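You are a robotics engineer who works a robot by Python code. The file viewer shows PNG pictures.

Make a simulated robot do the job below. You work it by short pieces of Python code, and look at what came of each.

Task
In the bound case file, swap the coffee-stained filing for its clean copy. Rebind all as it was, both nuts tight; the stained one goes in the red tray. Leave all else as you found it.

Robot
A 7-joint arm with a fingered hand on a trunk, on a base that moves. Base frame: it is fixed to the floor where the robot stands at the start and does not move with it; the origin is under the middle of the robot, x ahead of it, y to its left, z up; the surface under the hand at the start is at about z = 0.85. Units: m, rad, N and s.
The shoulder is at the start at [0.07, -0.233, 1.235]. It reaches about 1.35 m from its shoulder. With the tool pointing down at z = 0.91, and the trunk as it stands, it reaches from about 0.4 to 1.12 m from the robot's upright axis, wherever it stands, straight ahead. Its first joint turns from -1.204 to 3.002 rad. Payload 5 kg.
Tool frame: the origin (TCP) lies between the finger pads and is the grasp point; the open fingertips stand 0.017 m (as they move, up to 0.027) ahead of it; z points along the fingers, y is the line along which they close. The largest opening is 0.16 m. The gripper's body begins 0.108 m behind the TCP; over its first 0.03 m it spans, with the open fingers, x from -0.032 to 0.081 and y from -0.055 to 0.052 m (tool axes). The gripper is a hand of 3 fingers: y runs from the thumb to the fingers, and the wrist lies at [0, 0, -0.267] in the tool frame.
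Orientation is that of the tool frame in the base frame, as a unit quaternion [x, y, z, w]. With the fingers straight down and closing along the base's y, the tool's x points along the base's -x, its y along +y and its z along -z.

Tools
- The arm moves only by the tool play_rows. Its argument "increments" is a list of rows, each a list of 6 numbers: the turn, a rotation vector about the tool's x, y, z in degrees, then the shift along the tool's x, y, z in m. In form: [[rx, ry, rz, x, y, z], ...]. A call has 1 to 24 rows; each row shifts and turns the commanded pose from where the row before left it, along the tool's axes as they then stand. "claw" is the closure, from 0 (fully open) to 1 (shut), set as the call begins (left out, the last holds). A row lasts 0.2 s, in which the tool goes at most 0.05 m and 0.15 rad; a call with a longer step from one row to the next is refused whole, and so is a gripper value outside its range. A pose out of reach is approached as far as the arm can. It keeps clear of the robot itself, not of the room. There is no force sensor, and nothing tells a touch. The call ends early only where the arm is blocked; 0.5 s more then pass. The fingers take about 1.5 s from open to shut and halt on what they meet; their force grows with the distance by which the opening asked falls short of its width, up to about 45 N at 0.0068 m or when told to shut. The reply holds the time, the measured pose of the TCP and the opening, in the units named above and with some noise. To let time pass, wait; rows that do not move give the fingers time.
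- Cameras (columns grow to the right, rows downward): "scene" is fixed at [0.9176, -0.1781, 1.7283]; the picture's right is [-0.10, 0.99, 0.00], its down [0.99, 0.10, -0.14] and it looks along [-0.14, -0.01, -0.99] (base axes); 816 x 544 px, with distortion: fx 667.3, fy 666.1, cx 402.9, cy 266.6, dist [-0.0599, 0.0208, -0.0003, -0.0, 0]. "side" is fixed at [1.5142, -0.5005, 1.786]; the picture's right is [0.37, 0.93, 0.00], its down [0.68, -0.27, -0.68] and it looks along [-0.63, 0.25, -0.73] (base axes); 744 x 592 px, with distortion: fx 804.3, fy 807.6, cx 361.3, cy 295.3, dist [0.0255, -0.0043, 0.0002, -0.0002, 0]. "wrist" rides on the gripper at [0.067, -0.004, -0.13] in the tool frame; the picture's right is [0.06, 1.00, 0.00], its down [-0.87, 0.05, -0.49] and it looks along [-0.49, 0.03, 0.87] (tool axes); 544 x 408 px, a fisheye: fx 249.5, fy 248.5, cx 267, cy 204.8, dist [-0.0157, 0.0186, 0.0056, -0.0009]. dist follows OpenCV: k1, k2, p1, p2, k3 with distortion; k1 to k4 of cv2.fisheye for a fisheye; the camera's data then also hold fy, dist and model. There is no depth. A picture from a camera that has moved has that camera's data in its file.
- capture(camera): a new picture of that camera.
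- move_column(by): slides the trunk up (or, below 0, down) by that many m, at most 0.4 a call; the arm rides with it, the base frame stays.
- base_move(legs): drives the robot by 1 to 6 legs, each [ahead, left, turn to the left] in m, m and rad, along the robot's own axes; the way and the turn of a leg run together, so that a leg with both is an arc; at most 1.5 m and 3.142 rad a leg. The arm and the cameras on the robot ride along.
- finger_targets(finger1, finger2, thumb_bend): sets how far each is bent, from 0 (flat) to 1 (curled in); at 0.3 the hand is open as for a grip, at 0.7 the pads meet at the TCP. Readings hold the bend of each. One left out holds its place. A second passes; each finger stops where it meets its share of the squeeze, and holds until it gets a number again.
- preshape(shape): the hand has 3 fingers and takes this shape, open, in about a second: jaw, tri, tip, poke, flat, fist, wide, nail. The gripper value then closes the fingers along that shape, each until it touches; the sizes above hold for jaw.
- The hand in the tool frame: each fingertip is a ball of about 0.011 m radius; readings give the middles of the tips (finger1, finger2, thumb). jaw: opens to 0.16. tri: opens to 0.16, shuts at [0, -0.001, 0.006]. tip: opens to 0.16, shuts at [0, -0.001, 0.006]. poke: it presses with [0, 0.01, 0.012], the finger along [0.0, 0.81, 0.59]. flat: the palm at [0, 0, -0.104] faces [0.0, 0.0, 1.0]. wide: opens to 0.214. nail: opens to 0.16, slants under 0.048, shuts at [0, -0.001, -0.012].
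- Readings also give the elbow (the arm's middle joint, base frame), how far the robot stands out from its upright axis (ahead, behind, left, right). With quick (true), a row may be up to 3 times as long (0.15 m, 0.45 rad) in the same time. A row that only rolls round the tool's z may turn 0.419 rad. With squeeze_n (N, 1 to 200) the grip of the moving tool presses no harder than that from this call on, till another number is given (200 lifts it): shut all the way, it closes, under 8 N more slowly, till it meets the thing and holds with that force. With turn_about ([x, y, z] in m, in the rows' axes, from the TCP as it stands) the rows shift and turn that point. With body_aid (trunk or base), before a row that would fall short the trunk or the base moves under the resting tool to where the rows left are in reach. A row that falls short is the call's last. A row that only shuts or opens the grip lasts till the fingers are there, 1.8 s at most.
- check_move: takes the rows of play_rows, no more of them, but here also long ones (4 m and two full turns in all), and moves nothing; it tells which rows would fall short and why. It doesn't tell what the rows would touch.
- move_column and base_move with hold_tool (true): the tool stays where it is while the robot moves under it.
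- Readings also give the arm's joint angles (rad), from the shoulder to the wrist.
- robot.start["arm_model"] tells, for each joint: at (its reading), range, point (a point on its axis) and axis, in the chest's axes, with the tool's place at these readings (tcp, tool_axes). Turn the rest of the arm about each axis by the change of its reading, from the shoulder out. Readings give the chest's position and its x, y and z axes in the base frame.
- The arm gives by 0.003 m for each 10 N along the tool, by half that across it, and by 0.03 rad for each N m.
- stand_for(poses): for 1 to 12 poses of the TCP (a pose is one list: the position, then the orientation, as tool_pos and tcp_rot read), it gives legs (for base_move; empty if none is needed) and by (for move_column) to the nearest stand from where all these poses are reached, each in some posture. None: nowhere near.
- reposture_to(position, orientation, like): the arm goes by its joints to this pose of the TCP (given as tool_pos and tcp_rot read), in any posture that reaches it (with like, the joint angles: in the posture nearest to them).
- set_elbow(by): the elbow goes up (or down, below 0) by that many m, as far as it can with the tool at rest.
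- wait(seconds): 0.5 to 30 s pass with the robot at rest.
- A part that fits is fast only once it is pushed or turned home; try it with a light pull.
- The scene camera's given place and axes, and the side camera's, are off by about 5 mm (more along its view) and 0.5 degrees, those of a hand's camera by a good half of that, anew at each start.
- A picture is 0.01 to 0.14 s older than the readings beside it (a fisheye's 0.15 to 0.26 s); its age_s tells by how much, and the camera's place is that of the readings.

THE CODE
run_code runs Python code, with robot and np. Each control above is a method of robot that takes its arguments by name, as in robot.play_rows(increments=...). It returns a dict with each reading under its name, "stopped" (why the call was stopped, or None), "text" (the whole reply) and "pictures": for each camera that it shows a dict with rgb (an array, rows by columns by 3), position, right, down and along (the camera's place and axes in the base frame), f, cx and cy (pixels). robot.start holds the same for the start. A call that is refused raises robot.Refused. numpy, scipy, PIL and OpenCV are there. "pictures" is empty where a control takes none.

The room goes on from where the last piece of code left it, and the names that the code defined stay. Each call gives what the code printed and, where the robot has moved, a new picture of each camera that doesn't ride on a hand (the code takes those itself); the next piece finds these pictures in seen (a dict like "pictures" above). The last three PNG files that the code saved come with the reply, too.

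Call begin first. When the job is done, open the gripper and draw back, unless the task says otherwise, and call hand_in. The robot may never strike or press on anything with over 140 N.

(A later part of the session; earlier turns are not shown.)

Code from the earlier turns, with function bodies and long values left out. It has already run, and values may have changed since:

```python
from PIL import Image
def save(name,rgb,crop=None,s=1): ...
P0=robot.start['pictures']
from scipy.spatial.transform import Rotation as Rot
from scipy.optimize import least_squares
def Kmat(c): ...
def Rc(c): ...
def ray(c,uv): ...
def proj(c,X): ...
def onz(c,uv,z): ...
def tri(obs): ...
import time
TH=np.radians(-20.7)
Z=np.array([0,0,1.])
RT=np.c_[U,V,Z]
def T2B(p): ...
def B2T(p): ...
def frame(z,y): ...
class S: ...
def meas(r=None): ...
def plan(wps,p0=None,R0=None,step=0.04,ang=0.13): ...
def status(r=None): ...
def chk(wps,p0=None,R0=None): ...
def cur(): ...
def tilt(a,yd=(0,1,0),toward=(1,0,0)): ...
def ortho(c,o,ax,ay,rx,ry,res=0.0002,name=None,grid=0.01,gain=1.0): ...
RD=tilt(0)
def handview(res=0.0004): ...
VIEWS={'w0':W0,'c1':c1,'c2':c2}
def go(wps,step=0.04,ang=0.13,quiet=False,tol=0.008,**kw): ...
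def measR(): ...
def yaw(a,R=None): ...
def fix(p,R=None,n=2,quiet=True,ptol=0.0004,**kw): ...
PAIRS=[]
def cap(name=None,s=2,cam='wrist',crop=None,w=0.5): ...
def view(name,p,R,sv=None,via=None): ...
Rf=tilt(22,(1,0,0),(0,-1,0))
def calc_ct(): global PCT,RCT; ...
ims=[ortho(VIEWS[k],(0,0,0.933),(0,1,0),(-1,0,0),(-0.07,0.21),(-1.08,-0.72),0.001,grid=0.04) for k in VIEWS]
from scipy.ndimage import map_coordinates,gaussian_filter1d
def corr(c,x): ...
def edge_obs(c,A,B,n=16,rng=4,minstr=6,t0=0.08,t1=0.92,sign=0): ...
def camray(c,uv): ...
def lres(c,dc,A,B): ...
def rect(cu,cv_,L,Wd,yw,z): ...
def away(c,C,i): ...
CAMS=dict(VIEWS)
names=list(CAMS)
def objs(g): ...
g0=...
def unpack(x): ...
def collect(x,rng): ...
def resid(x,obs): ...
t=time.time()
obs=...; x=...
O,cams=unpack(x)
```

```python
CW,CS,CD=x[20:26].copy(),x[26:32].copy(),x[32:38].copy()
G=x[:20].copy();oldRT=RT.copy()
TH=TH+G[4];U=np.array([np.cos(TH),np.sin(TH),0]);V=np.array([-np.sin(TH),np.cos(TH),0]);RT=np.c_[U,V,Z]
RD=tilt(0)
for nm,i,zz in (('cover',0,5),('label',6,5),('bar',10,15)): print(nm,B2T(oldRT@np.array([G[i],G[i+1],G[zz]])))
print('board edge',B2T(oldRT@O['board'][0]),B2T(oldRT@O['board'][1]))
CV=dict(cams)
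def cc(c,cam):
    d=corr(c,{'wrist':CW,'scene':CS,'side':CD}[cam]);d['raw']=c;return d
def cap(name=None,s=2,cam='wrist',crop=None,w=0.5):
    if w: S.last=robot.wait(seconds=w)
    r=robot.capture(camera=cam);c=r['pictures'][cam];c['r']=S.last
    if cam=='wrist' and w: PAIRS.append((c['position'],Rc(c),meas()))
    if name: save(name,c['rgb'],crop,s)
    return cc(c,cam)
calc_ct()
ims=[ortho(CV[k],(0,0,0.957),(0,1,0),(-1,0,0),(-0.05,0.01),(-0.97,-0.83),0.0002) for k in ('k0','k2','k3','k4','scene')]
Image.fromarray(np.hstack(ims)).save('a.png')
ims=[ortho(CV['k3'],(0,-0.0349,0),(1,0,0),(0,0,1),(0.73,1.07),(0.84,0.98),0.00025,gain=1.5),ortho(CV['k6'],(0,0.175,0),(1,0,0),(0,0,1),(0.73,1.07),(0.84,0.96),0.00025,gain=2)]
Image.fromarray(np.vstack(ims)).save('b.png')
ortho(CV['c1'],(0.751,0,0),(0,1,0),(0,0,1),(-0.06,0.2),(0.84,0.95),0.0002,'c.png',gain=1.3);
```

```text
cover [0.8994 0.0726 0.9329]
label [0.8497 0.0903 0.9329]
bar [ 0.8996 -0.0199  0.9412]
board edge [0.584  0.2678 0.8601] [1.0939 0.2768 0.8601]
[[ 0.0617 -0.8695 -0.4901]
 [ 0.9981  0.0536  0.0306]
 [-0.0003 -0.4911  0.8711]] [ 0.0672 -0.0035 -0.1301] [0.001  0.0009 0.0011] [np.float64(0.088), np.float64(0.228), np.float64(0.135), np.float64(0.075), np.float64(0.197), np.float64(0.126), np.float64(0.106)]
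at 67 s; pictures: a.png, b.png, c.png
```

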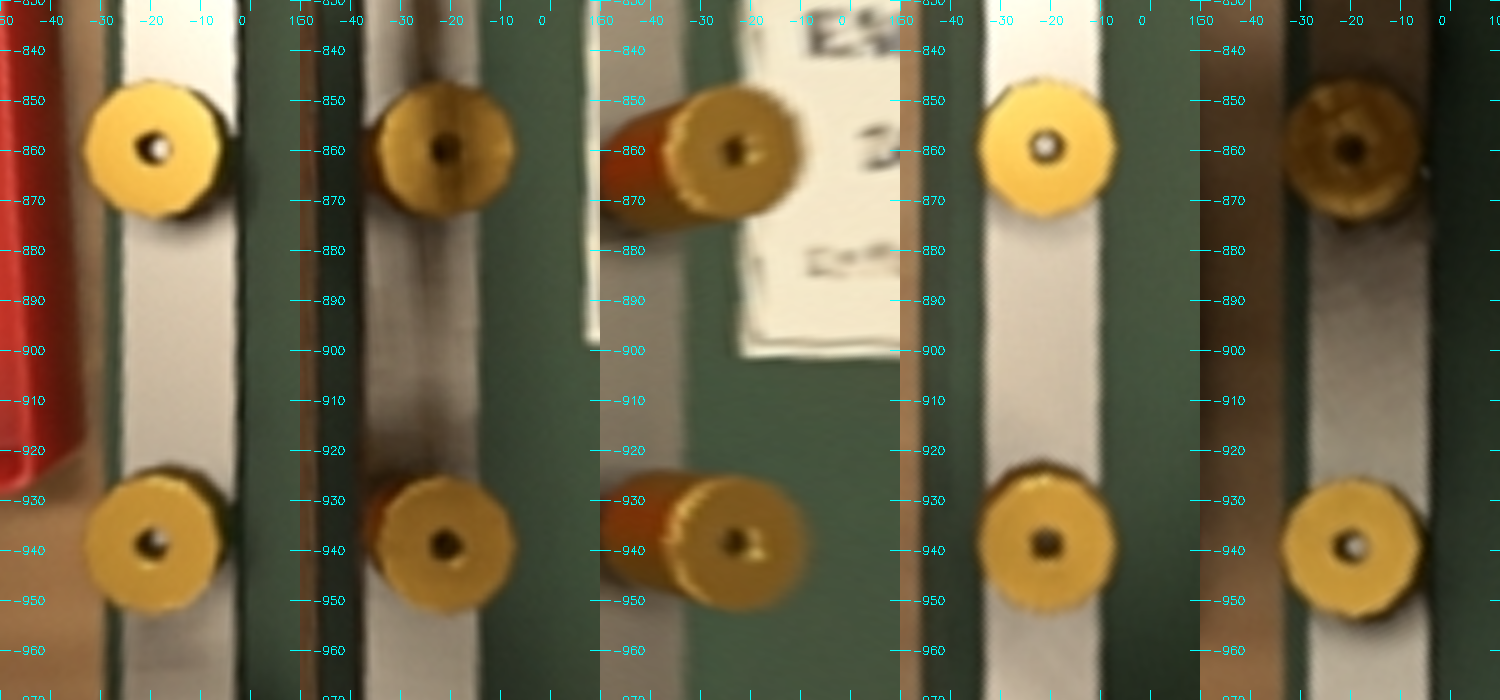

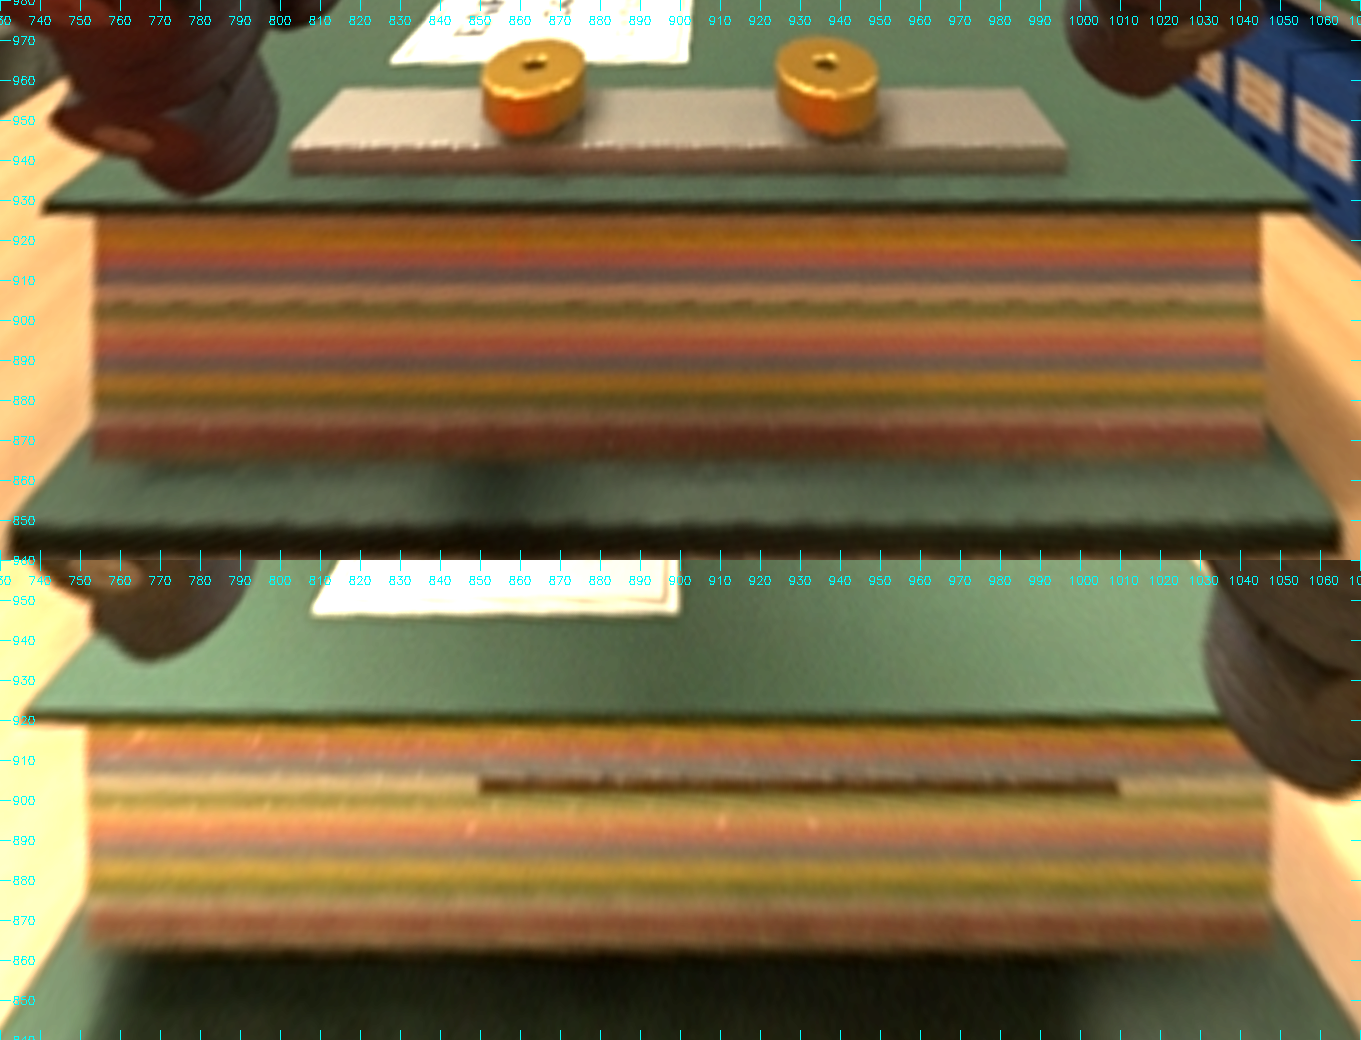

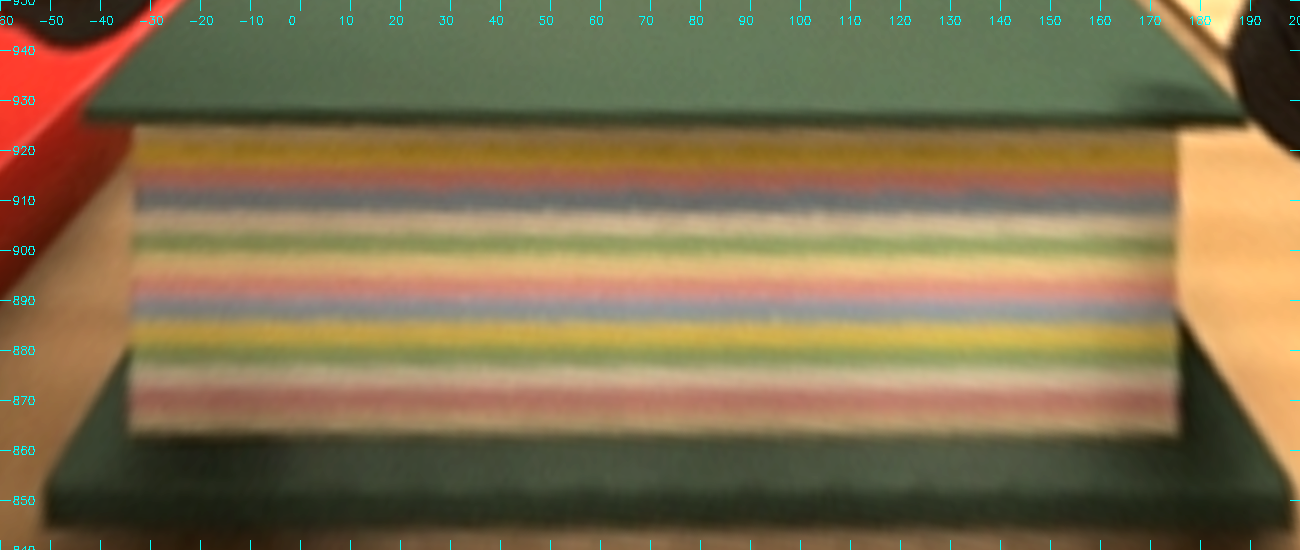

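```python
S.p,S.R=meas()
go([((0.90,0.03,1.06),RD)])
ZERO=[[0,0,0,0,0,0]]
def claw(c,n=1,**kw):
    r=robot.play_rows(increments=ZERO*n,claw=c,**kw);S.last=r;return r
TIPS={}
for sh in ('tri','nail','wide'):
    robot.preshape(shape=sh);TIPS[sh]=[]
    for cl in ((0.5,0.6,0.7,0.8,0.9,1.0) if sh!='wide' else (0,0.02,0.04,0.07,0.1,0.2)):
        r=claw(cl,2);print(sh,cl,r['finger_gap'],r['bend'],r['fingertips']);TIPS[sh].append((cl,r['finger_gap'],r['fingertips']))
    claw(0)
ims=[ortho(CV[k],(0,0,0.886),(0,1,0),(-1,0,0),(-0.42,0.3),(-1.2,-0.52),0.001,grid=0.05) for k in ('scene','side')]
Image.fromarray(np.hstack(ims)).save('a.png')
```

```text
t 68.2 T [0.8992 0.0299 1.059 ] err mm [-0.8 -0.1 -1. ] deg [ 0.35 -0.63  0.22] gap 0.1595 q [2.037, 0.614, -2.215, 1.597, -1.192, 0.353, 1.292] stop None
tri 0.5 0.0795 [0.5, 0.5, 0.5] [[0.015, 0.05, 0.0064], [-0.0152, 0.0496, 0.0056], [0.0, -0.0517, 0.0052]]
tri 0.6 0.0626 [0.54, 0.54, 0.54] [[0.0148, 0.0428, 0.0067], [-0.0144, 0.0419, 0.0074], [-0.0002, -0.0439, 0.0052]]
tri 0.7 0.0474 [0.58, 0.58, 0.58] [[0.0148, 0.0333, 0.0063], [-0.0158, 0.0338, 0.0061], [-0.0001, -0.0348, 0.0052]]
tri 0.8 0.0319 [0.63, 0.63, 0.62] [[0.0146, 0.0261, 0.0057], [-0.0145, 0.0267, 0.0064], [-0.0004, -0.0272, 0.0045]]
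tri 0.9 0.0153 [0.67, 0.67, 0.66] [[0.0152, 0.017, 0.0058], [-0.0154, 0.0173, 0.0063], [0.0006, -0.0187, 0.0041]]
tri 1.0 0.0001 [0.73, 0.73, 0.72] [[0.0152, 0.0043, 0.0039], [-0.0141, 0.0035, 0.0031], [0.0, -0.0025, 0.0024]]
nail 0.5 0.0795 [0.5, 0.5, 0.5] [[0.0151, 0.0499, 0.0051], [-0.0148, 0.0493, 0.007], [-0.0003, -0.0515, 0.0051]]
nail 0.6 0.0631 [0.55, 0.55, 0.46] [[0.0145, 0.0421, 0.0009], [-0.0148, 0.0419, 0.0], [0.0004, -0.0428, -0.0016]]
nail 0.7 0.0485 [0.62, 0.62, 0.46] [[0.0145, 0.0339, -0.011], [-0.0149, 0.0338, -0.0112], [0.0, -0.0363, -0.0126]]
nail 0.8 0.03 [0.68, 0.68, 0.51] [[0.0149, 0.0255, -0.0121], [-0.0148, 0.0265, -0.0118], [-0.0004, -0.0285, -0.0143]]
nail 0.9 0.015 [0.72, 0.72, 0.57] [[0.0151, 0.0187, -0.0114], [-0.0146, 0.0179, -0.0121], [0.0004, -0.0184, -0.0133]]
nail 1.0 0.0001 [0.78, 0.78, 0.86] [[0.0153, 0.0029, -0.0138], [-0.0156, 0.0031, -0.0146], [-0.0004, -0.0053, -0.0163]]
wide 0 0.2133 [0.08, 0.08, 0.0] [[0.0148, 0.1176, -0.0105], [-0.0151, 0.1179, -0.0105], [0.0004, -0.1188, -0.0149]]
wide 0.02 0.2081 [0.12, 0.12, 0.0] [[0.0146, 0.1132, -0.0086], [-0.0149, 0.114, -0.0071], [0.0001, -0.1141, -0.0107]]
wide 0.04 0.2061 [0.12, 0.12, 0.0] [[0.0147, 0.1121, -0.0084], [-0.0153, 0.1133, -0.0094], [0.0001, -0.1141, -0.0107]]
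wide 0.07 0.1988 [0.15, 0.15, 0.0] [[0.0152, 0.1099, -0.0056], [-0.0148, 0.1099, -0.0062], [-0.0001, -0.1105, -0.0073]]
wide 0.1 0.1911 [0.19, 0.19, 0.06] [[0.015, 0.1059, -0.0022], [-0.015, 0.1053, -0.0031], [-0.0004, -0.1079, -0.0051]]
wide 0.2 0.1691 [0.26, 0.26, 0.26] [[0.0155, 0.0952, 0.0025], [-0.0147, 0.0946, 0.0026], [0.0001, -0.0977, 0.0026]]
at 99 s; pictures: scene, side, a.png
```

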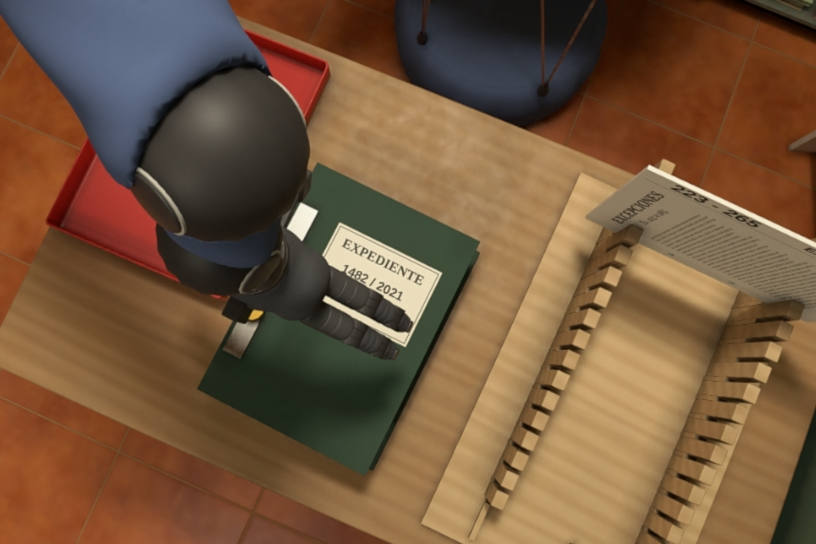

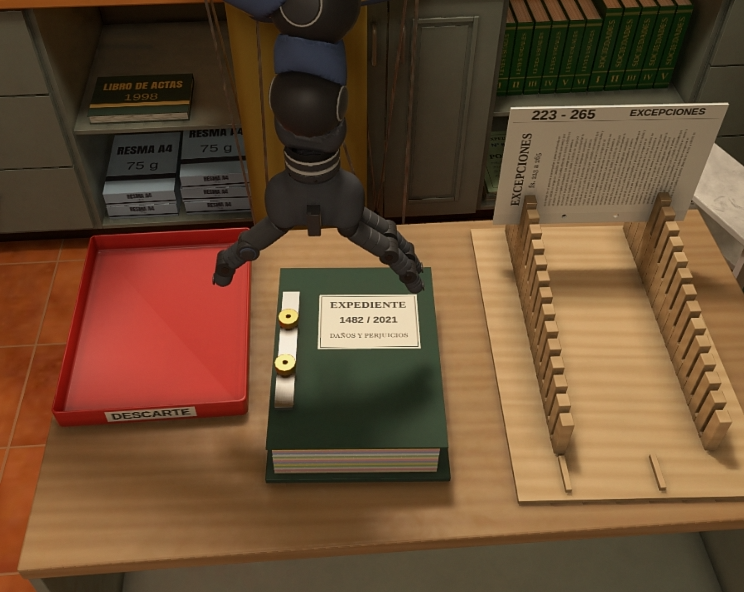

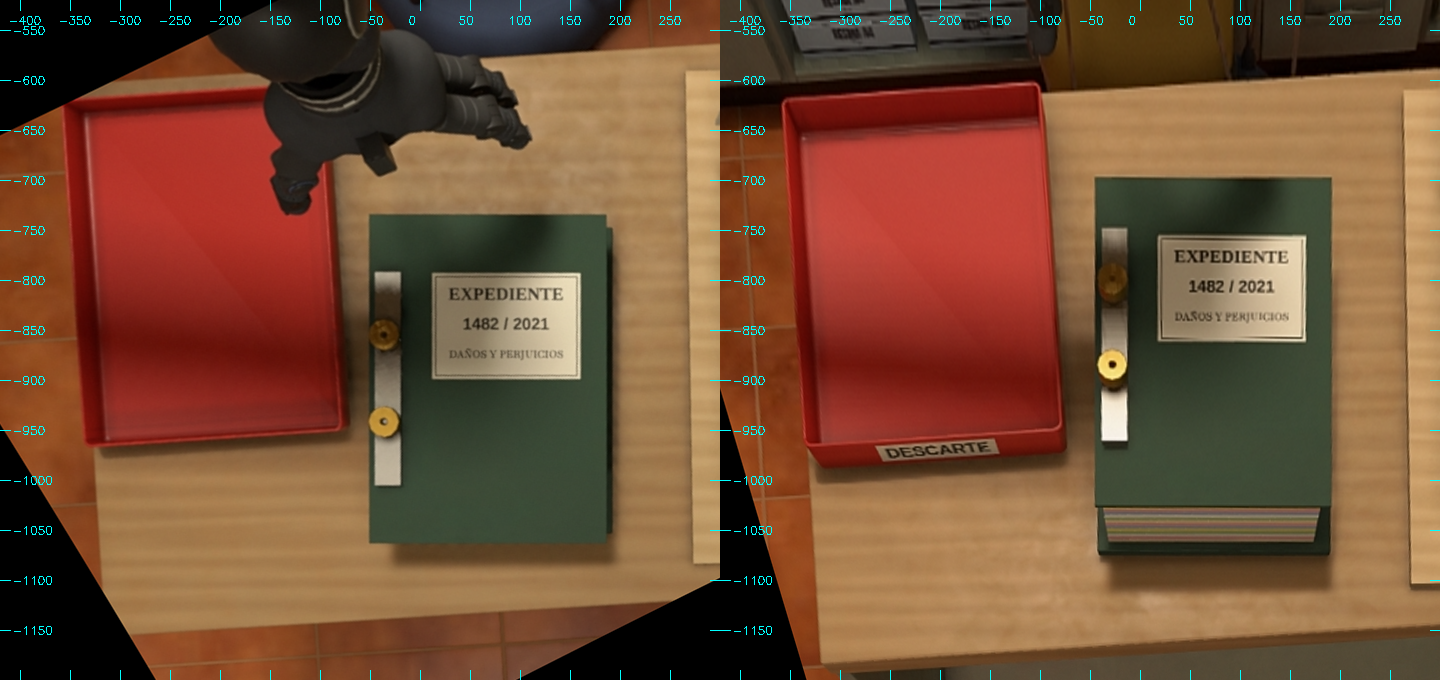

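```python
robot.preshape(shape='tri');claw(0.65)
POST=[np.array([0.8595,-0.020]),np.array([0.9393,-0.020])]
go([((0.8595,-0.0218,1.0),RD)])
def toolpose(c):
    c=c.get('raw',c);R=Rot.from_matrix(Rc(c).T@RCT.T).as_matrix();return c['position']-R@PCT,R
def rv(R,R0): return np.degrees(B2T(Rot.from_matrix(R@R0.T).as_rotvec()))
for i in range(8):
    if i>=3: robot.play_rows(increments=[[0,0,0,0,0,0.0]])
    c=cap();p,R=toolpose(c);pm,Rm=meas()
    print(B2T(p)*1000,rv(R,RD),'|',B2T(pm)*1000,rv(Rm,RD))
save('w.png',c['rgb'],s=2)
```

```text
t 103.1 T [ 0.8617 -0.0224  0.9993] err mm [ 2.2 -0.6 -0.7] deg [ 0.2  -0.43  0.34] gap 0.0549 q [1.993, 0.73, -2.217, 1.735, -1.168, 0.237, 1.316] stop None
[861.1067 -23.4487 998.418 ] [ 0.1821 -0.2692  0.4076] | [861.7771 -22.5731 999.6   ] [ 0.2879 -0.2964  0.4491]
[861.0781 -23.143  998.41  ] [ 0.1721 -0.263   0.4182] | [861.7632 -22.2572 999.6   ] [ 0.2879 -0.2964  0.4491]
[861.1725 -23.1074 998.5105] [ 0.1708 -0.2635  0.4206] | [861.7632 -22.2572 999.6   ] [ 0.2879 -0.2964  0.4491]
[861.1715 -23.1072 998.51  ] [ 0.1721 -0.263   0.4182] | [861.7632 -22.2572 999.6   ] [ 0.2879 -0.2964  0.4491]
[861.1715 -23.1072 998.51  ] [ 0.1721 -0.263   0.4182] | [861.7632 -22.2572 999.6   ] [ 0.2879 -0.2964  0.4491]
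[861.1715 -23.1072 998.41  ] [ 0.1721 -0.263   0.4182] | [861.7632 -22.2572 999.6   ] [ 0.2879 -0.2964  0.4491]
[861.1711 -23.1007 998.51  ] [ 0.1749 -0.2629  0.4182] | [861.7632 -22.2572 999.6   ] [ 0.2879 -0.2964  0.4491]
[861.1715 -23.1072 998.51  ] [ 0.1721 -0.263   0.4182] | [861.7632 -22.2572 999.6   ] [ 0.2879 -0.2964  0.4491]
at 109 s; pictures: scene, side, w.png
```

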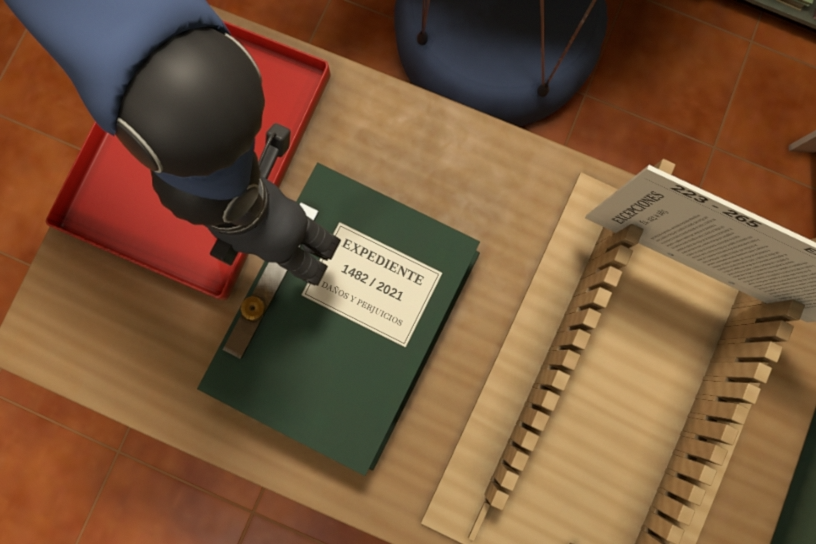

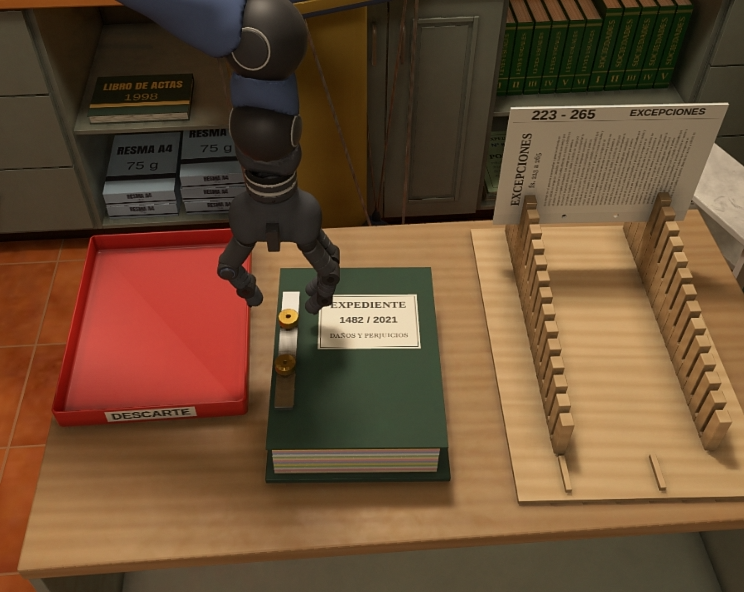

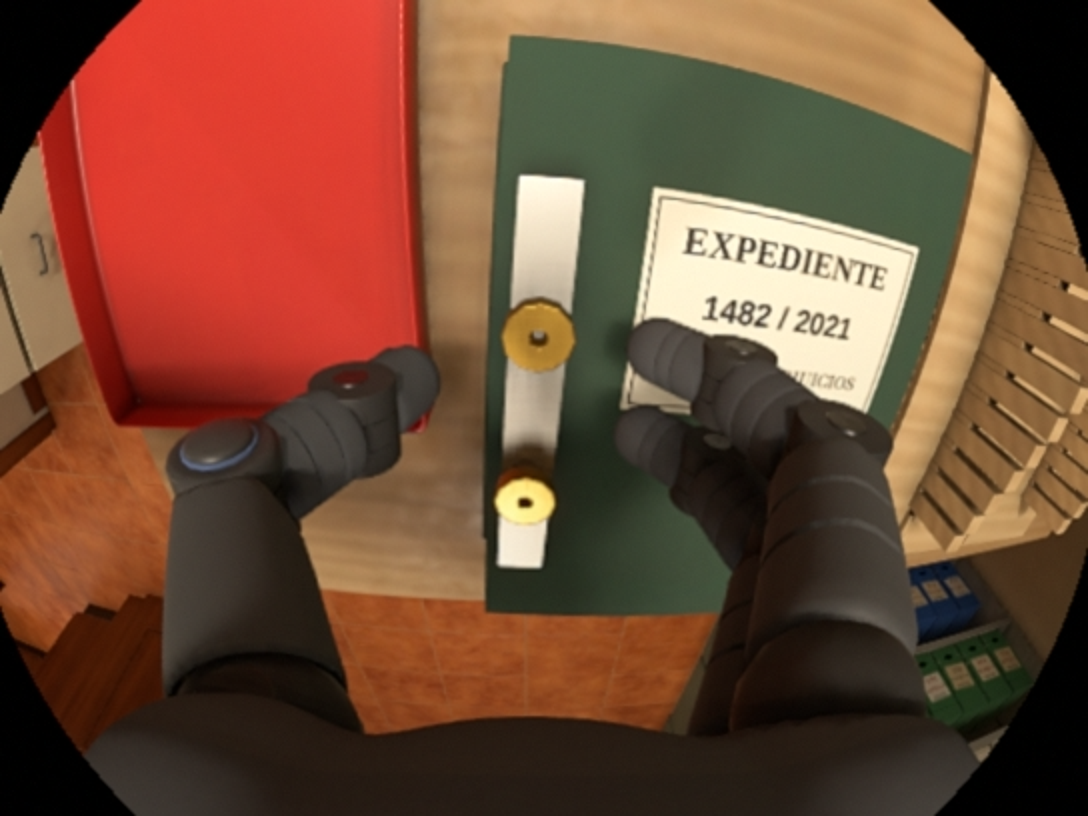

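```python
def tp(w=0.5):
    c=cap(w=w);p,R=toolpose(c);return B2T(p),R,c
def fix(p,R=None,n=3,quiet=True,ptol=0.0004,atol=0.002,**kw):
    "closed-loop correction in free air"
    R=S.R if R is None else R;p=np.array(p,float)
    for i in range(n+1):
        pm,Rm,c=tp()
        if (np.linalg.norm(pm-p)<ptol and Rot.from_matrix(Rm.T@R).magnitude()<atol) or i==n: break
        S.p,S.R=T2B(pm),Rm
        go([(p,R)],quiet=True,**kw)
    S.p,S.R=T2B(p),R.copy()
    if not quiet: print('fix',i,np.round((pm-p)*1000,2),np.round(rv(Rm,R),2))
    return c
def rep(tag=''):
    pm,Rm,c=tp();print(tag,'cmd',np.round(cur()*1000,1),'err',np.round((pm-cur())*1000,2),np.round(rv(Rm,S.R),2),'gap',S.last['finger_gap'],'tips',np.round(np.array(S.last['fingertips'])*1000,1).tolist());return c
claw(0.83)
go([((0.93,0.05,0.99),RD),((0.93,0.05,0.958),RD)])
fix((0.93,0.05,0.958),RD,quiet=False)
for zz in np.arange(0.956,0.9455,-0.001):
    go([((0.93,0.05,zz),RD)],quiet=True);c=rep()
    if B2T(toolpose(c)[0])[2]-zz>0.0016: break
go([((0.93,0.05,0.97),RD)],quiet=True);c=rep()
calc_ct()
```

```text
t 111.1 T [0.9313 0.0469 0.9572] err mm [ 1.3 -3.1 -0.8] deg [ 0.25 -0.07  0.34] gap 0.0284 q [1.873, 0.565, -2.197, 1.466, -1.133, 0.29, 1.248] stop None
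fix 3 [-0.68  1.43  0.31] [ 0.24 -0.09 -0.08]
 cmd [930.  50. 956.] err [-0.94  0.98  0.39] [ 0.29 -0.16 -0.06] gap 0.0284 tips [[15.1, 24.2, 5.6], [-14.8, 23.7, 6.1], [-0.7, -25.9, 4.6]]
 cmd [930.  50. 955.] err [-0.61  1.05  0.2 ] [ 0.33 -0.16 -0.09] gap 0.0284 tips [[15.1, 24.2, 5.6], [-14.8, 23.7, 6.1], [-0.7, -25.9, 4.6]]
 cmd [930.  50. 954.] err [-0.79  1.32  1.68] [ 0.27 -0.14 -0.06] gap 0.0284 tips [[15.1, 24.2, 5.6], [-14.8, 23.7, 6.1], [-0.7, -25.9, 4.6]]
 cmd [930.  50. 970.] err [0.57 2.26 1.61] [ 0.36 -0.17 -0.13] gap 0.0284 tips [[15.1, 24.2, 5.6], [-14.8, 23.7, 6.1], [-0.7, -25.9, 4.6]]
[[ 0.0615 -0.8694 -0.4903]
 [ 0.9981  0.0537  0.03  ]
 [ 0.0003 -0.4912  0.8711]] [ 0.0676 -0.0037 -0.1297] [0.0007 0.0006 0.0008] [np.float64(0.061), np.float64(0.262), np.float64(0.105), np.float64(0.049), np.float64(0.224), np.float64(0.116), np.float64(0.096), np.float64(0.086), np.float64(0.095), np.float64(0.095), np.float64(0.095), np.float64(0.095), np.float64(0.095), np.float64(0.092), np.float64(0.095), np.float64(0.061), np.float64(0.075), np.float64(0.184), np.float64(0.048), np.float64(0.113), np.float64(0.15), np.float64(0.092), np.float64(0.177)]
at 119 s; pictures: scene, side
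```

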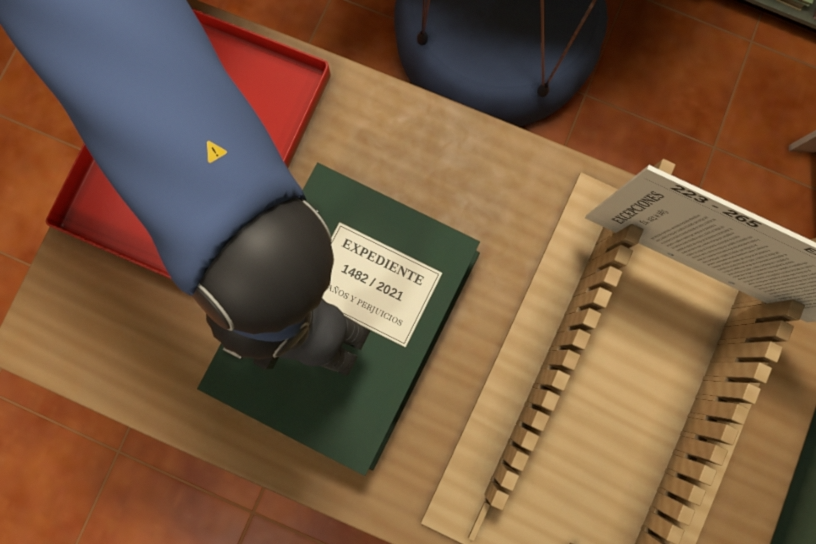

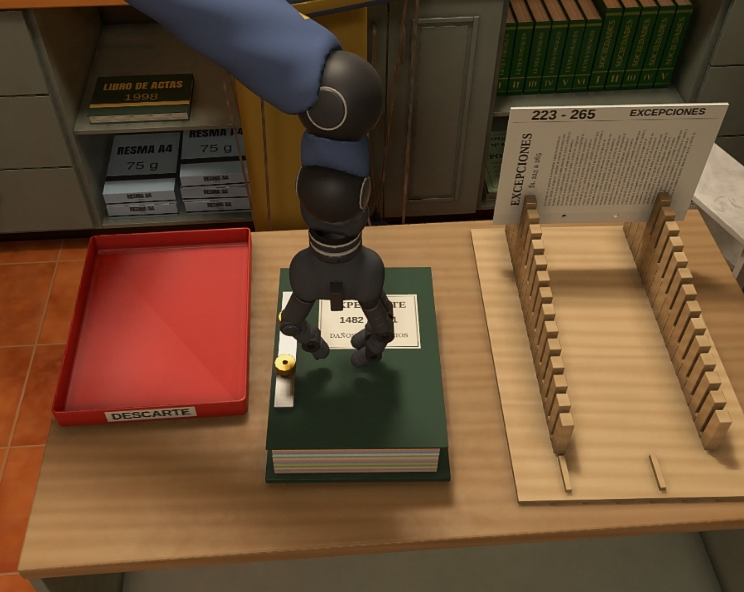

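```python
OB={k:[B2T(oldRT@p) for p in C] for k,C in O.items()}
def locate(c,edges,rngs=(4,2.5,2),prior=(0.002,0.006)):
    "refine camera pose from known edges [(A,B,n)]"
    x=np.zeros(6)
    for rng in rngs:
        d=corr(c,x);obs=[]
        for A,B,n in edges:
            e=edge_obs(d,A,B,n,rng,10)
            if len(e)>=3: obs.append((A,B,camray(d,e)))
        def f(x):
            d=corr(c,x);r=np.concatenate([lres(d,dc,A,B) for A,B,dc in obs])/0.25
            return np.r_[np.sign(r)*np.sqrt(2*np.log1p(r**2/2)),x[:3]/prior[0],x[3:]/prior[1]]
        x=least_squares(f,x,x_scale=0.001).x
    d=corr(c,x);d['raw']=None;return d
def cov_edges(c):
    E=[(OB['label'][i],OB['label'][(i+1)%4],24) for i in range(4)]
    for on in ('cover','bar'):
        E+=[(OB[on][i],OB[on][(i+1)%4],24 if on=='cover' or i in(0,2) else 4) for i in range(4) if away(c,OB[on],i)]
    return E
def uncorr(d):
    R=Rc(d).T@Rot.from_rotvec(CW[3:]).as_matrix().T;p=d['position']-R@CW[:3]
    return {'position':p,'right':R[:,0],'down':R[:,1],'along':R[:,2]}
def vpose(c,E=None):
    d=locate(c,E or cov_edges(c));p,R=toolpose(uncorr(d));return B2T(p),R,d
claw(0.3)
go([((0.88,0.05,1.0),RD)])
p0=cur()
for dp in [(0,0,0),(0,0,-1),(0,0,-2),(0,0,-3),(0,0,-4),(0,1,-4),(0,2,-4),(0,3,-4),(0,2,-4),(0,1,-4),(0,0,-4),(1,0,-4),(2,0,-4),(1,0,-4),(0,0,-4),(0,0,0),(0,0,30),(0,0,0),(0,30,0),(0,0,0)]:
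    go([(p0+np.array(dp)/1000,RD)],quiet=True);pm,Rm,c=tp();pv,Rv,d=vpose(c)
    print(dp,'cam',np.round((pm-cur())*1000,2),np.round(rv(Rm,RD),2),'vis',np.round((pv-cur())*1000,2),np.round(rv(Rv,RD),2),'rd',np.round((B2T(meas()[0])-cur())*1000,2))
```

```text
t 122.1 T [0.8786 0.0534 1.001 ] err mm [-1.4  3.4  1. ] deg [ 0.15 -0.2   0.09] gap 0.1141 q [1.943, 0.606, -2.164, 1.623, -1.18, 0.272, 1.347] stop None
(0, 0, 0) cam [0.79 1.41 1.19] [ 0.17 -0.31  0.07] vis [0.81 2.18 1.19] [ 0.32 -0.27  0.09] rd [-0.25  2.95  0.  ]
(0, 0, -1) cam [-0.16  1.37  0.39] [ 0.16 -0.31  0.09] vis [0.02 1.65 1.51] [ 0.33 -0.29  0.1 ] rd [-1.3  1.8 -0.1]
(0, 0, -2) cam [-0.6   1.6   1.08] [ 0.15 -0.39  0.15] vis [1.15 1.83 0.97] [ 0.32 -0.27  0.1 ] rd [ 0.57  1.66 -0.7 ]
(0, 0, -3) cam [-0.25  2.29  1.27] [ 0.26 -0.29  0.14] vis [0.66 1.12 1.68] [ 0.28 -0.28  0.09] rd [0.21 1.2  0.5 ]
(0, 0, -4) cam [-0.47  0.65  0.89] [ 0.04 -0.23  0.12] vis [-0.13  0.49  1.89] [ 0.32 -0.27  0.11] rd [-0.21  1.47  0.3 ]
(0, 1, -4) cam [0.39 1.22 0.23] [ 0.1  -0.35  0.06] vis [0.44 0.69 1.2 ] [ 0.28 -0.27  0.1 ] rd [0.27 0.33 0.5 ]
(0, 2, -4) cam [-0.15  1.37 -0.8 ] [ 0.13 -0.24  0.08] vis [-0.04  0.69  0.7 ] [ 0.32 -0.27  0.09] rd [-0.98  1.2   0.2 ]
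(0, 3, -4) cam [-0.48  1.7   1.23] [ 0.16 -0.26  0.09] vis [0.55 0.87 1.06] [ 0.33 -0.27  0.09] rd [-0.93  1.19  0.9 ]
(0, 2, -4) cam [-0.52  2.79  1.23] [ 0.16 -0.26  0.09] vis [0.52 1.86 1.09] [ 0.34 -0.28  0.09] rd [-0.97  2.28  0.9 ]
(0, 1, -4) cam [0.57 1.41 0.83] [ 0.17 -0.34  0.03] vis [0.23 1.46 1.44] [ 0.31 -0.26  0.1 ] rd [-0.28  1.19 -0.3 ]
(0, 0, -4) cam [-0.08  1.13  0.74] [ 0.09 -0.27  0.15] vis [0.78 1.36 0.74] [ 0.33 -0.26  0.1 ] rd [ 0.33  1.46 -0.9 ]
(1, 0, -4) cam [-0.19  0.92  0.84] [ 0.2  -0.27  0.11] vis [0.37 0.35 1.22] [ 0.31 -0.27  0.11] rd [0.11 0.26 0.4 ]
(2, 0, -4) cam [-0.83 -0.98 -0.02] [ 0.12 -0.23  0.15] vis [0.36 0.56 1.45] [ 0.34 -0.27  0.09] rd [-1.96  2.21  0.6 ]
(1, 0, -4) cam [-1.72  1.17 -0.06] [ 0.25 -0.27  0.18] vis [0.1  0.94 0.85] [ 0.32 -0.27  0.1 ] rd [-0.35  0.62  0.2 ]
(0, 0, -4) cam [-0.72  1.16 -0.06] [ 0.24 -0.27  0.19] vis [1.16 0.85 0.82] [ 0.34 -0.26  0.09] rd [0.65 0.62 0.2 ]
(0, 0, 0) cam [0.18 1.21 0.64] [ 0.28 -0.34  0.1 ] vis [0.4  0.34 1.06] [ 0.34 -0.28  0.09] rd [-0.67  1.83  0.3 ]
(0, 0, 30) cam [ 0.04 -0.27 -0.21] [ 0.15 -0.31  0.11] vis [ 0.49 -0.71  0.81] [ 0.4  -0.29  0.11] rd [-1.3  -0.45  0.2 ]
(0, 0, 0) cam [-0.76 -0.41  1.21] [ 0.11 -0.25  0.01] vis [-0.13 -0.34  2.31] [ 0.3  -0.28  0.09] rd [-0.96 -0.21  1.1 ]
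(0, 30, 0) cam [-0.04  2.67  0.63] [ 0.03 -0.27  0.12] vis [0.42 1.53 1.1 ] [ 0.25 -0.25  0.07] rd [-0.72  2.43  0.1 ]
(0, 0, 0) cam [-0.46  1.2   0.91] [ 0.19 -0.33  0.1 ] vis [-0.27  3.21  0.5 ] [ 0.29 -0.28  0.11] rd [-0.95  3.11 -0.6 ]
at 144 s; pictures: scene, side
```

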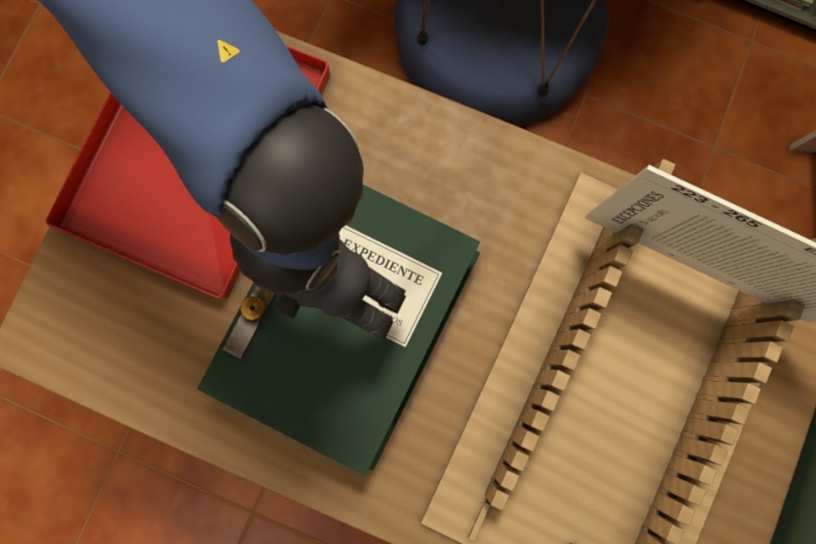

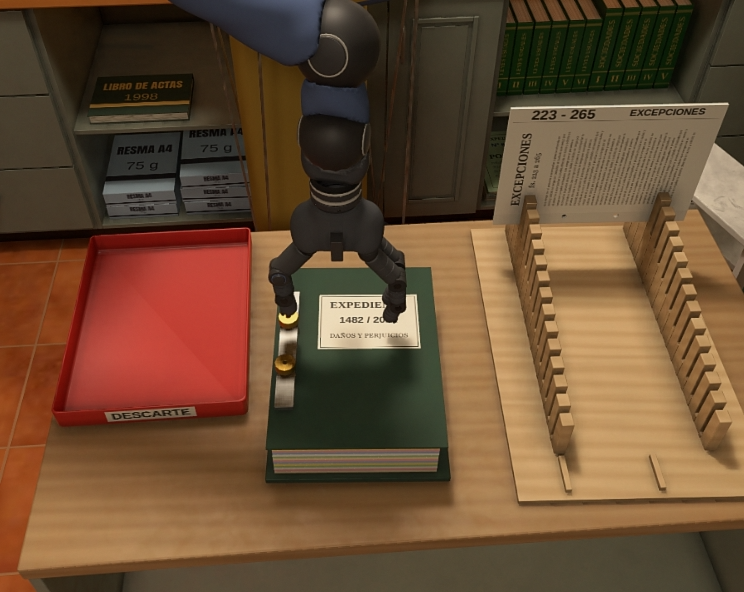

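```python
EDG=[cov_edges]
def vp(w=0.5):
    c=cap(w=w);p,R,d=vpose(c,EDG[0](c));return p,R,d
def fixv(p,R=None,n=3,quiet=False,ptol=0.0005,atol=0.002,**kw):
    R=S.R if R is None else R;p=np.array(p,float)
    for i in range(n+1):
        pm,Rm,c=vp()
        if (np.linalg.norm(pm-p)<ptol and Rot.from_matrix(Rm.T@R).magnitude()<atol) or i==n: break
        g=1.0 if i==0 else 0.7
        S.p=T2B(p+g*(pm-p));S.R=Rot.from_rotvec(g*Rot.from_matrix(Rm@R.T).as_rotvec()).as_matrix()@R
        go([(p,R)],quiet=True,**kw)
    S.p,S.R=T2B(p),R.copy()
    if not quiet: print('fixv',i,np.round((pm-p)*1000,2),np.round(rv(Rm,R),2))
    return c
def repv(tag=''):
    pm,Rm,c=vp();print(tag,'cmd',np.round(cur()*1000,1),'err',np.round((pm-cur())*1000,2),np.round(rv(Rm,S.R),2),'gap',S.last['finger_gap'],'tips',np.round(np.array(S.last['fingertips'])*1000,1).tolist());S.pv,S.Rv=pm,Rm;return c
go([((0.88,0.05,0.985),RD)]);claw(0.83)
go([((0.88,0.05,0.958),RD)],step=0.01)
fixv((0.88,0.05,0.958),RD)
for zz in np.arange(0.956,0.9445,-0.001):
    go([((0.88,0.05,zz),RD)],quiet=True);c=repv()
    if S.pv[2]-zz>0.0018: break
save('w.png',c['rgb'],s=2)
go([((0.88,0.05,0.98),RD)],quiet=True);c=repv()
```

```text
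t 145.0 T [0.8794 0.0515 0.9841] err mm [-0.6  1.5 -0.9] deg [ 0.18 -0.32  0.09] gap 0.1141 q [1.918, 0.607, -2.166, 1.618, -1.164, 0.255, 1.346] stop None
t 148.0 T [0.8784 0.051  0.9576] err mm [-1.6  1.  -0.4] deg [ 0.18 -0.32  0.09] gap 0.0269 q [1.892, 0.6, -2.182, 1.614, -1.134, 0.236, 1.351] stop None
fixv 3 [ 0.09  0.3  -0.05] [ 0.08  0.11 -0.15]
 cmd [880.  50. 956.] err [1.32 0.2  0.02] [ 0.08  0.14 -0.14] gap 0.0269 tips [[15.0, 24.3, 6.8], [-15.5, 23.7, 7.2], [0.5, -26.1, 4.9]]
 cmd [880.  50. 955.] err [ 1.42 -0.02  0.48] [ 0.08  0.12 -0.14] gap 0.0269 tips [[15.0, 24.3, 6.8], [-15.5, 23.7, 7.2], [0.5, -26.1, 4.9]]
 cmd [880.  50. 954.] err [ 0.68 -0.76 -0.01] [ 0.08  0.11 -0.14] gap 0.0269 tips [[15.0, 24.3, 6.8], [-15.5, 23.7, 7.2], [0.5, -26.1, 4.9]]
 cmd [880.  50. 953.] err [0.27 0.04 0.56] [ 0.04  0.12 -0.17] gap 0.0269 tips [[15.0, 24.3, 6.8], [-15.5, 23.7, 7.2], [0.5, -26.1, 4.9]]
 cmd [880.  50. 952.] err [1.24 0.22 0.13] [ 0.02  0.14 -0.18] gap 0.0269 tips [[15.0, 24.3, 6.8], [-15.5, 23.7, 7.2], [0.5, -26.1, 4.9]]
 cmd [880.  50. 951.] err [0.51 0.53 1.06] [ 0.01  0.15 -0.18] gap 0.027 tips [[15.0, 24.3, 6.8], [-15.5, 23.7, 7.2], [0.5, -26.1, 4.9]]
 cmd [880.  50. 950.] err [0.55 0.35 1.78] [-0.07  0.12 -0.19] gap 0.0279 tips [[15.6, 25.0, 5.1], [-15.5, 23.7, 7.2], [0.5, -26.1, 4.9]]
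 cmd [880.  50. 949.] err [0.53 0.52 2.84] [-0.01  0.14 -0.19] gap 0.028 tips [[15.1, 23.5, 5.8], [-15.5, 23.7, 7.2], [0.5, -26.1, 4.9]]
 cmd [880.  50. 980.] err [-1.18 -0.1   0.09] [ 0.11  0.07 -0.14] gap 0.0274 tips [[15.1, 23.5, 5.8], [-15.5, 23.7, 7.2], [0.5, -26.1, 4.9]]
at 162 s; pictures: scene, side, w.png
```

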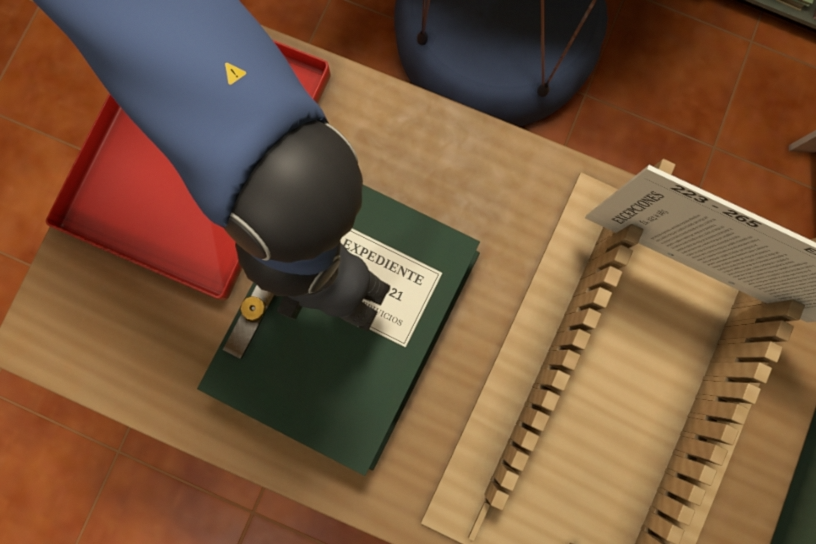

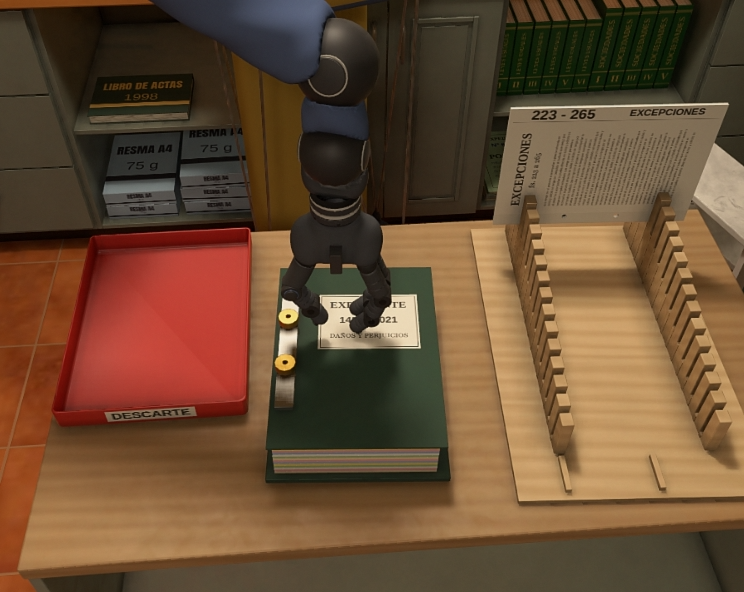

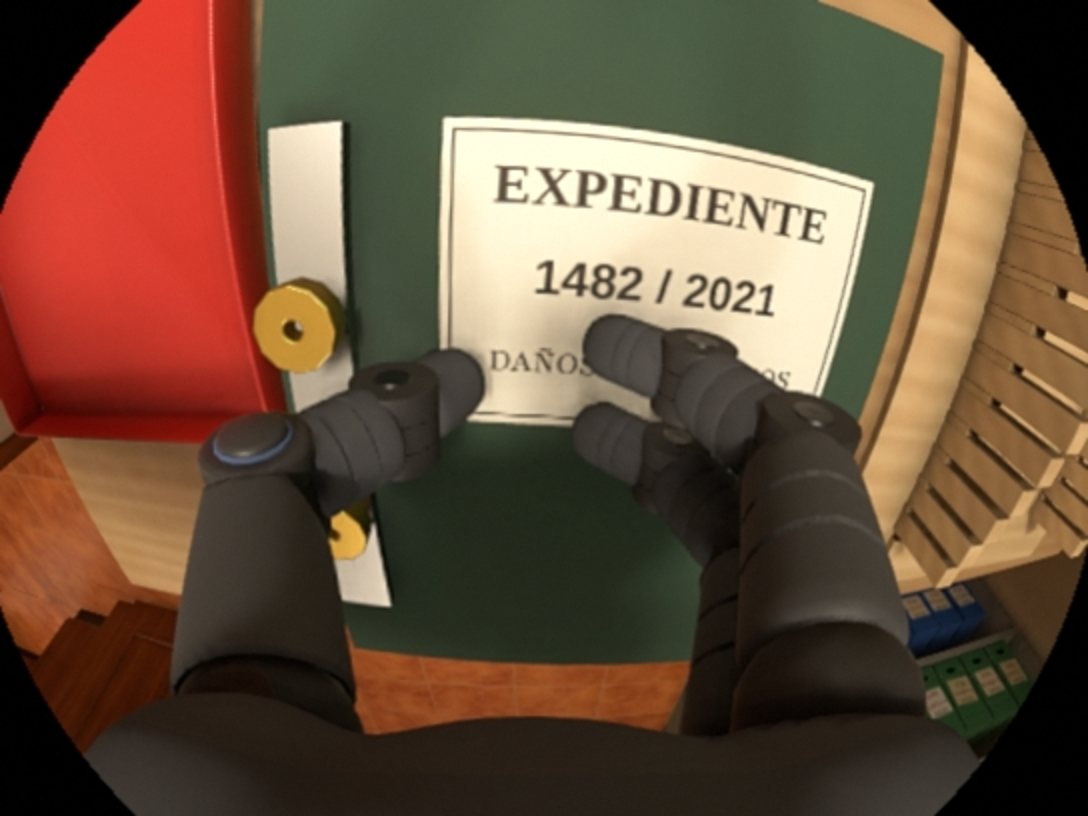

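```python
go([((0.95,0.05,1.12),RD)])
ims=[];wi=[]
for sh in ('jaw','tri','tip'):
    robot.preshape(shape=sh);r=claw(0.84,2);print(sh,r['finger_gap'],r['bend'],r['fingertips'])
    c=cap(cam='side');p,R=meas()
    ims.append(ortho(c,B2T(p),B2T(R[:,1]),-B2T(R[:,2]),(-0.09,0.09),(-0.04,0.12),0.0004,grid=0.02,gain=1.8));wi.append(cap()['rgb'][100:380,50:500])
    r=claw(1,2);print(sh,r['finger_gap'],r['bend'],r['fingertips'])
    c=cap(cam='side');ims[-1]=np.vstack([ims[-1],ortho(c,B2T(p),B2T(R[:,1]),-B2T(R[:,2]),(-0.09,0.09),(-0.04,0.12),0.0004,grid=0.02,gain=1.8)])
    claw(0)
Image.fromarray(np.vstack([np.hstack(ims),np.hstack(wi)])).save('a.png')
```

```text
t 162.9 T [0.9482 0.0518 1.1204] err mm [-1.8  1.8  0.4] deg [-0.02  0.11 -0.25] gap 0.0274 q [2.049, 0.534, -2.183, 1.401, -1.292, 0.457, 1.176] stop None
jaw 0.0269 [0.64, 0.64, 0.63] [[0.0143, 0.0231, 0.0058], [-0.0147, 0.0224, 0.0054], [-0.0005, -0.025, 0.0048]]
jaw 0.0 [0.72, 0.72, 0.71] [[0.0146, 0.0046, 0.0043], [-0.0148, 0.0034, 0.0039], [-0.0002, -0.0021, 0.0024]]
tri 0.0263 [0.64, 0.64, 0.63] [[0.0147, 0.0222, 0.0058], [-0.0152, 0.0226, 0.0058], [-0.0002, -0.0232, 0.0048]]
tri 0.0002 [0.72, 0.72, 0.71] [[0.0144, 0.005, 0.004], [-0.0151, 0.0042, 0.005], [-0.0006, -0.0033, 0.0015]]
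tip 0.0251 [0.64, 0.64, 0.64] [[0.0148, 0.0225, 0.0065], [-0.0152, 0.0232, 0.0056], [-0.0006, -0.0248, 0.0061]]
tip 0.0 [0.73, 0.73, 0.73] [[0.0143, 0.0033, 0.0037], [-0.0148, 0.0036, 0.0043], [0.0001, -0.0032, 0.0004]]
at 190 s; pictures: scene, side, a.png
```

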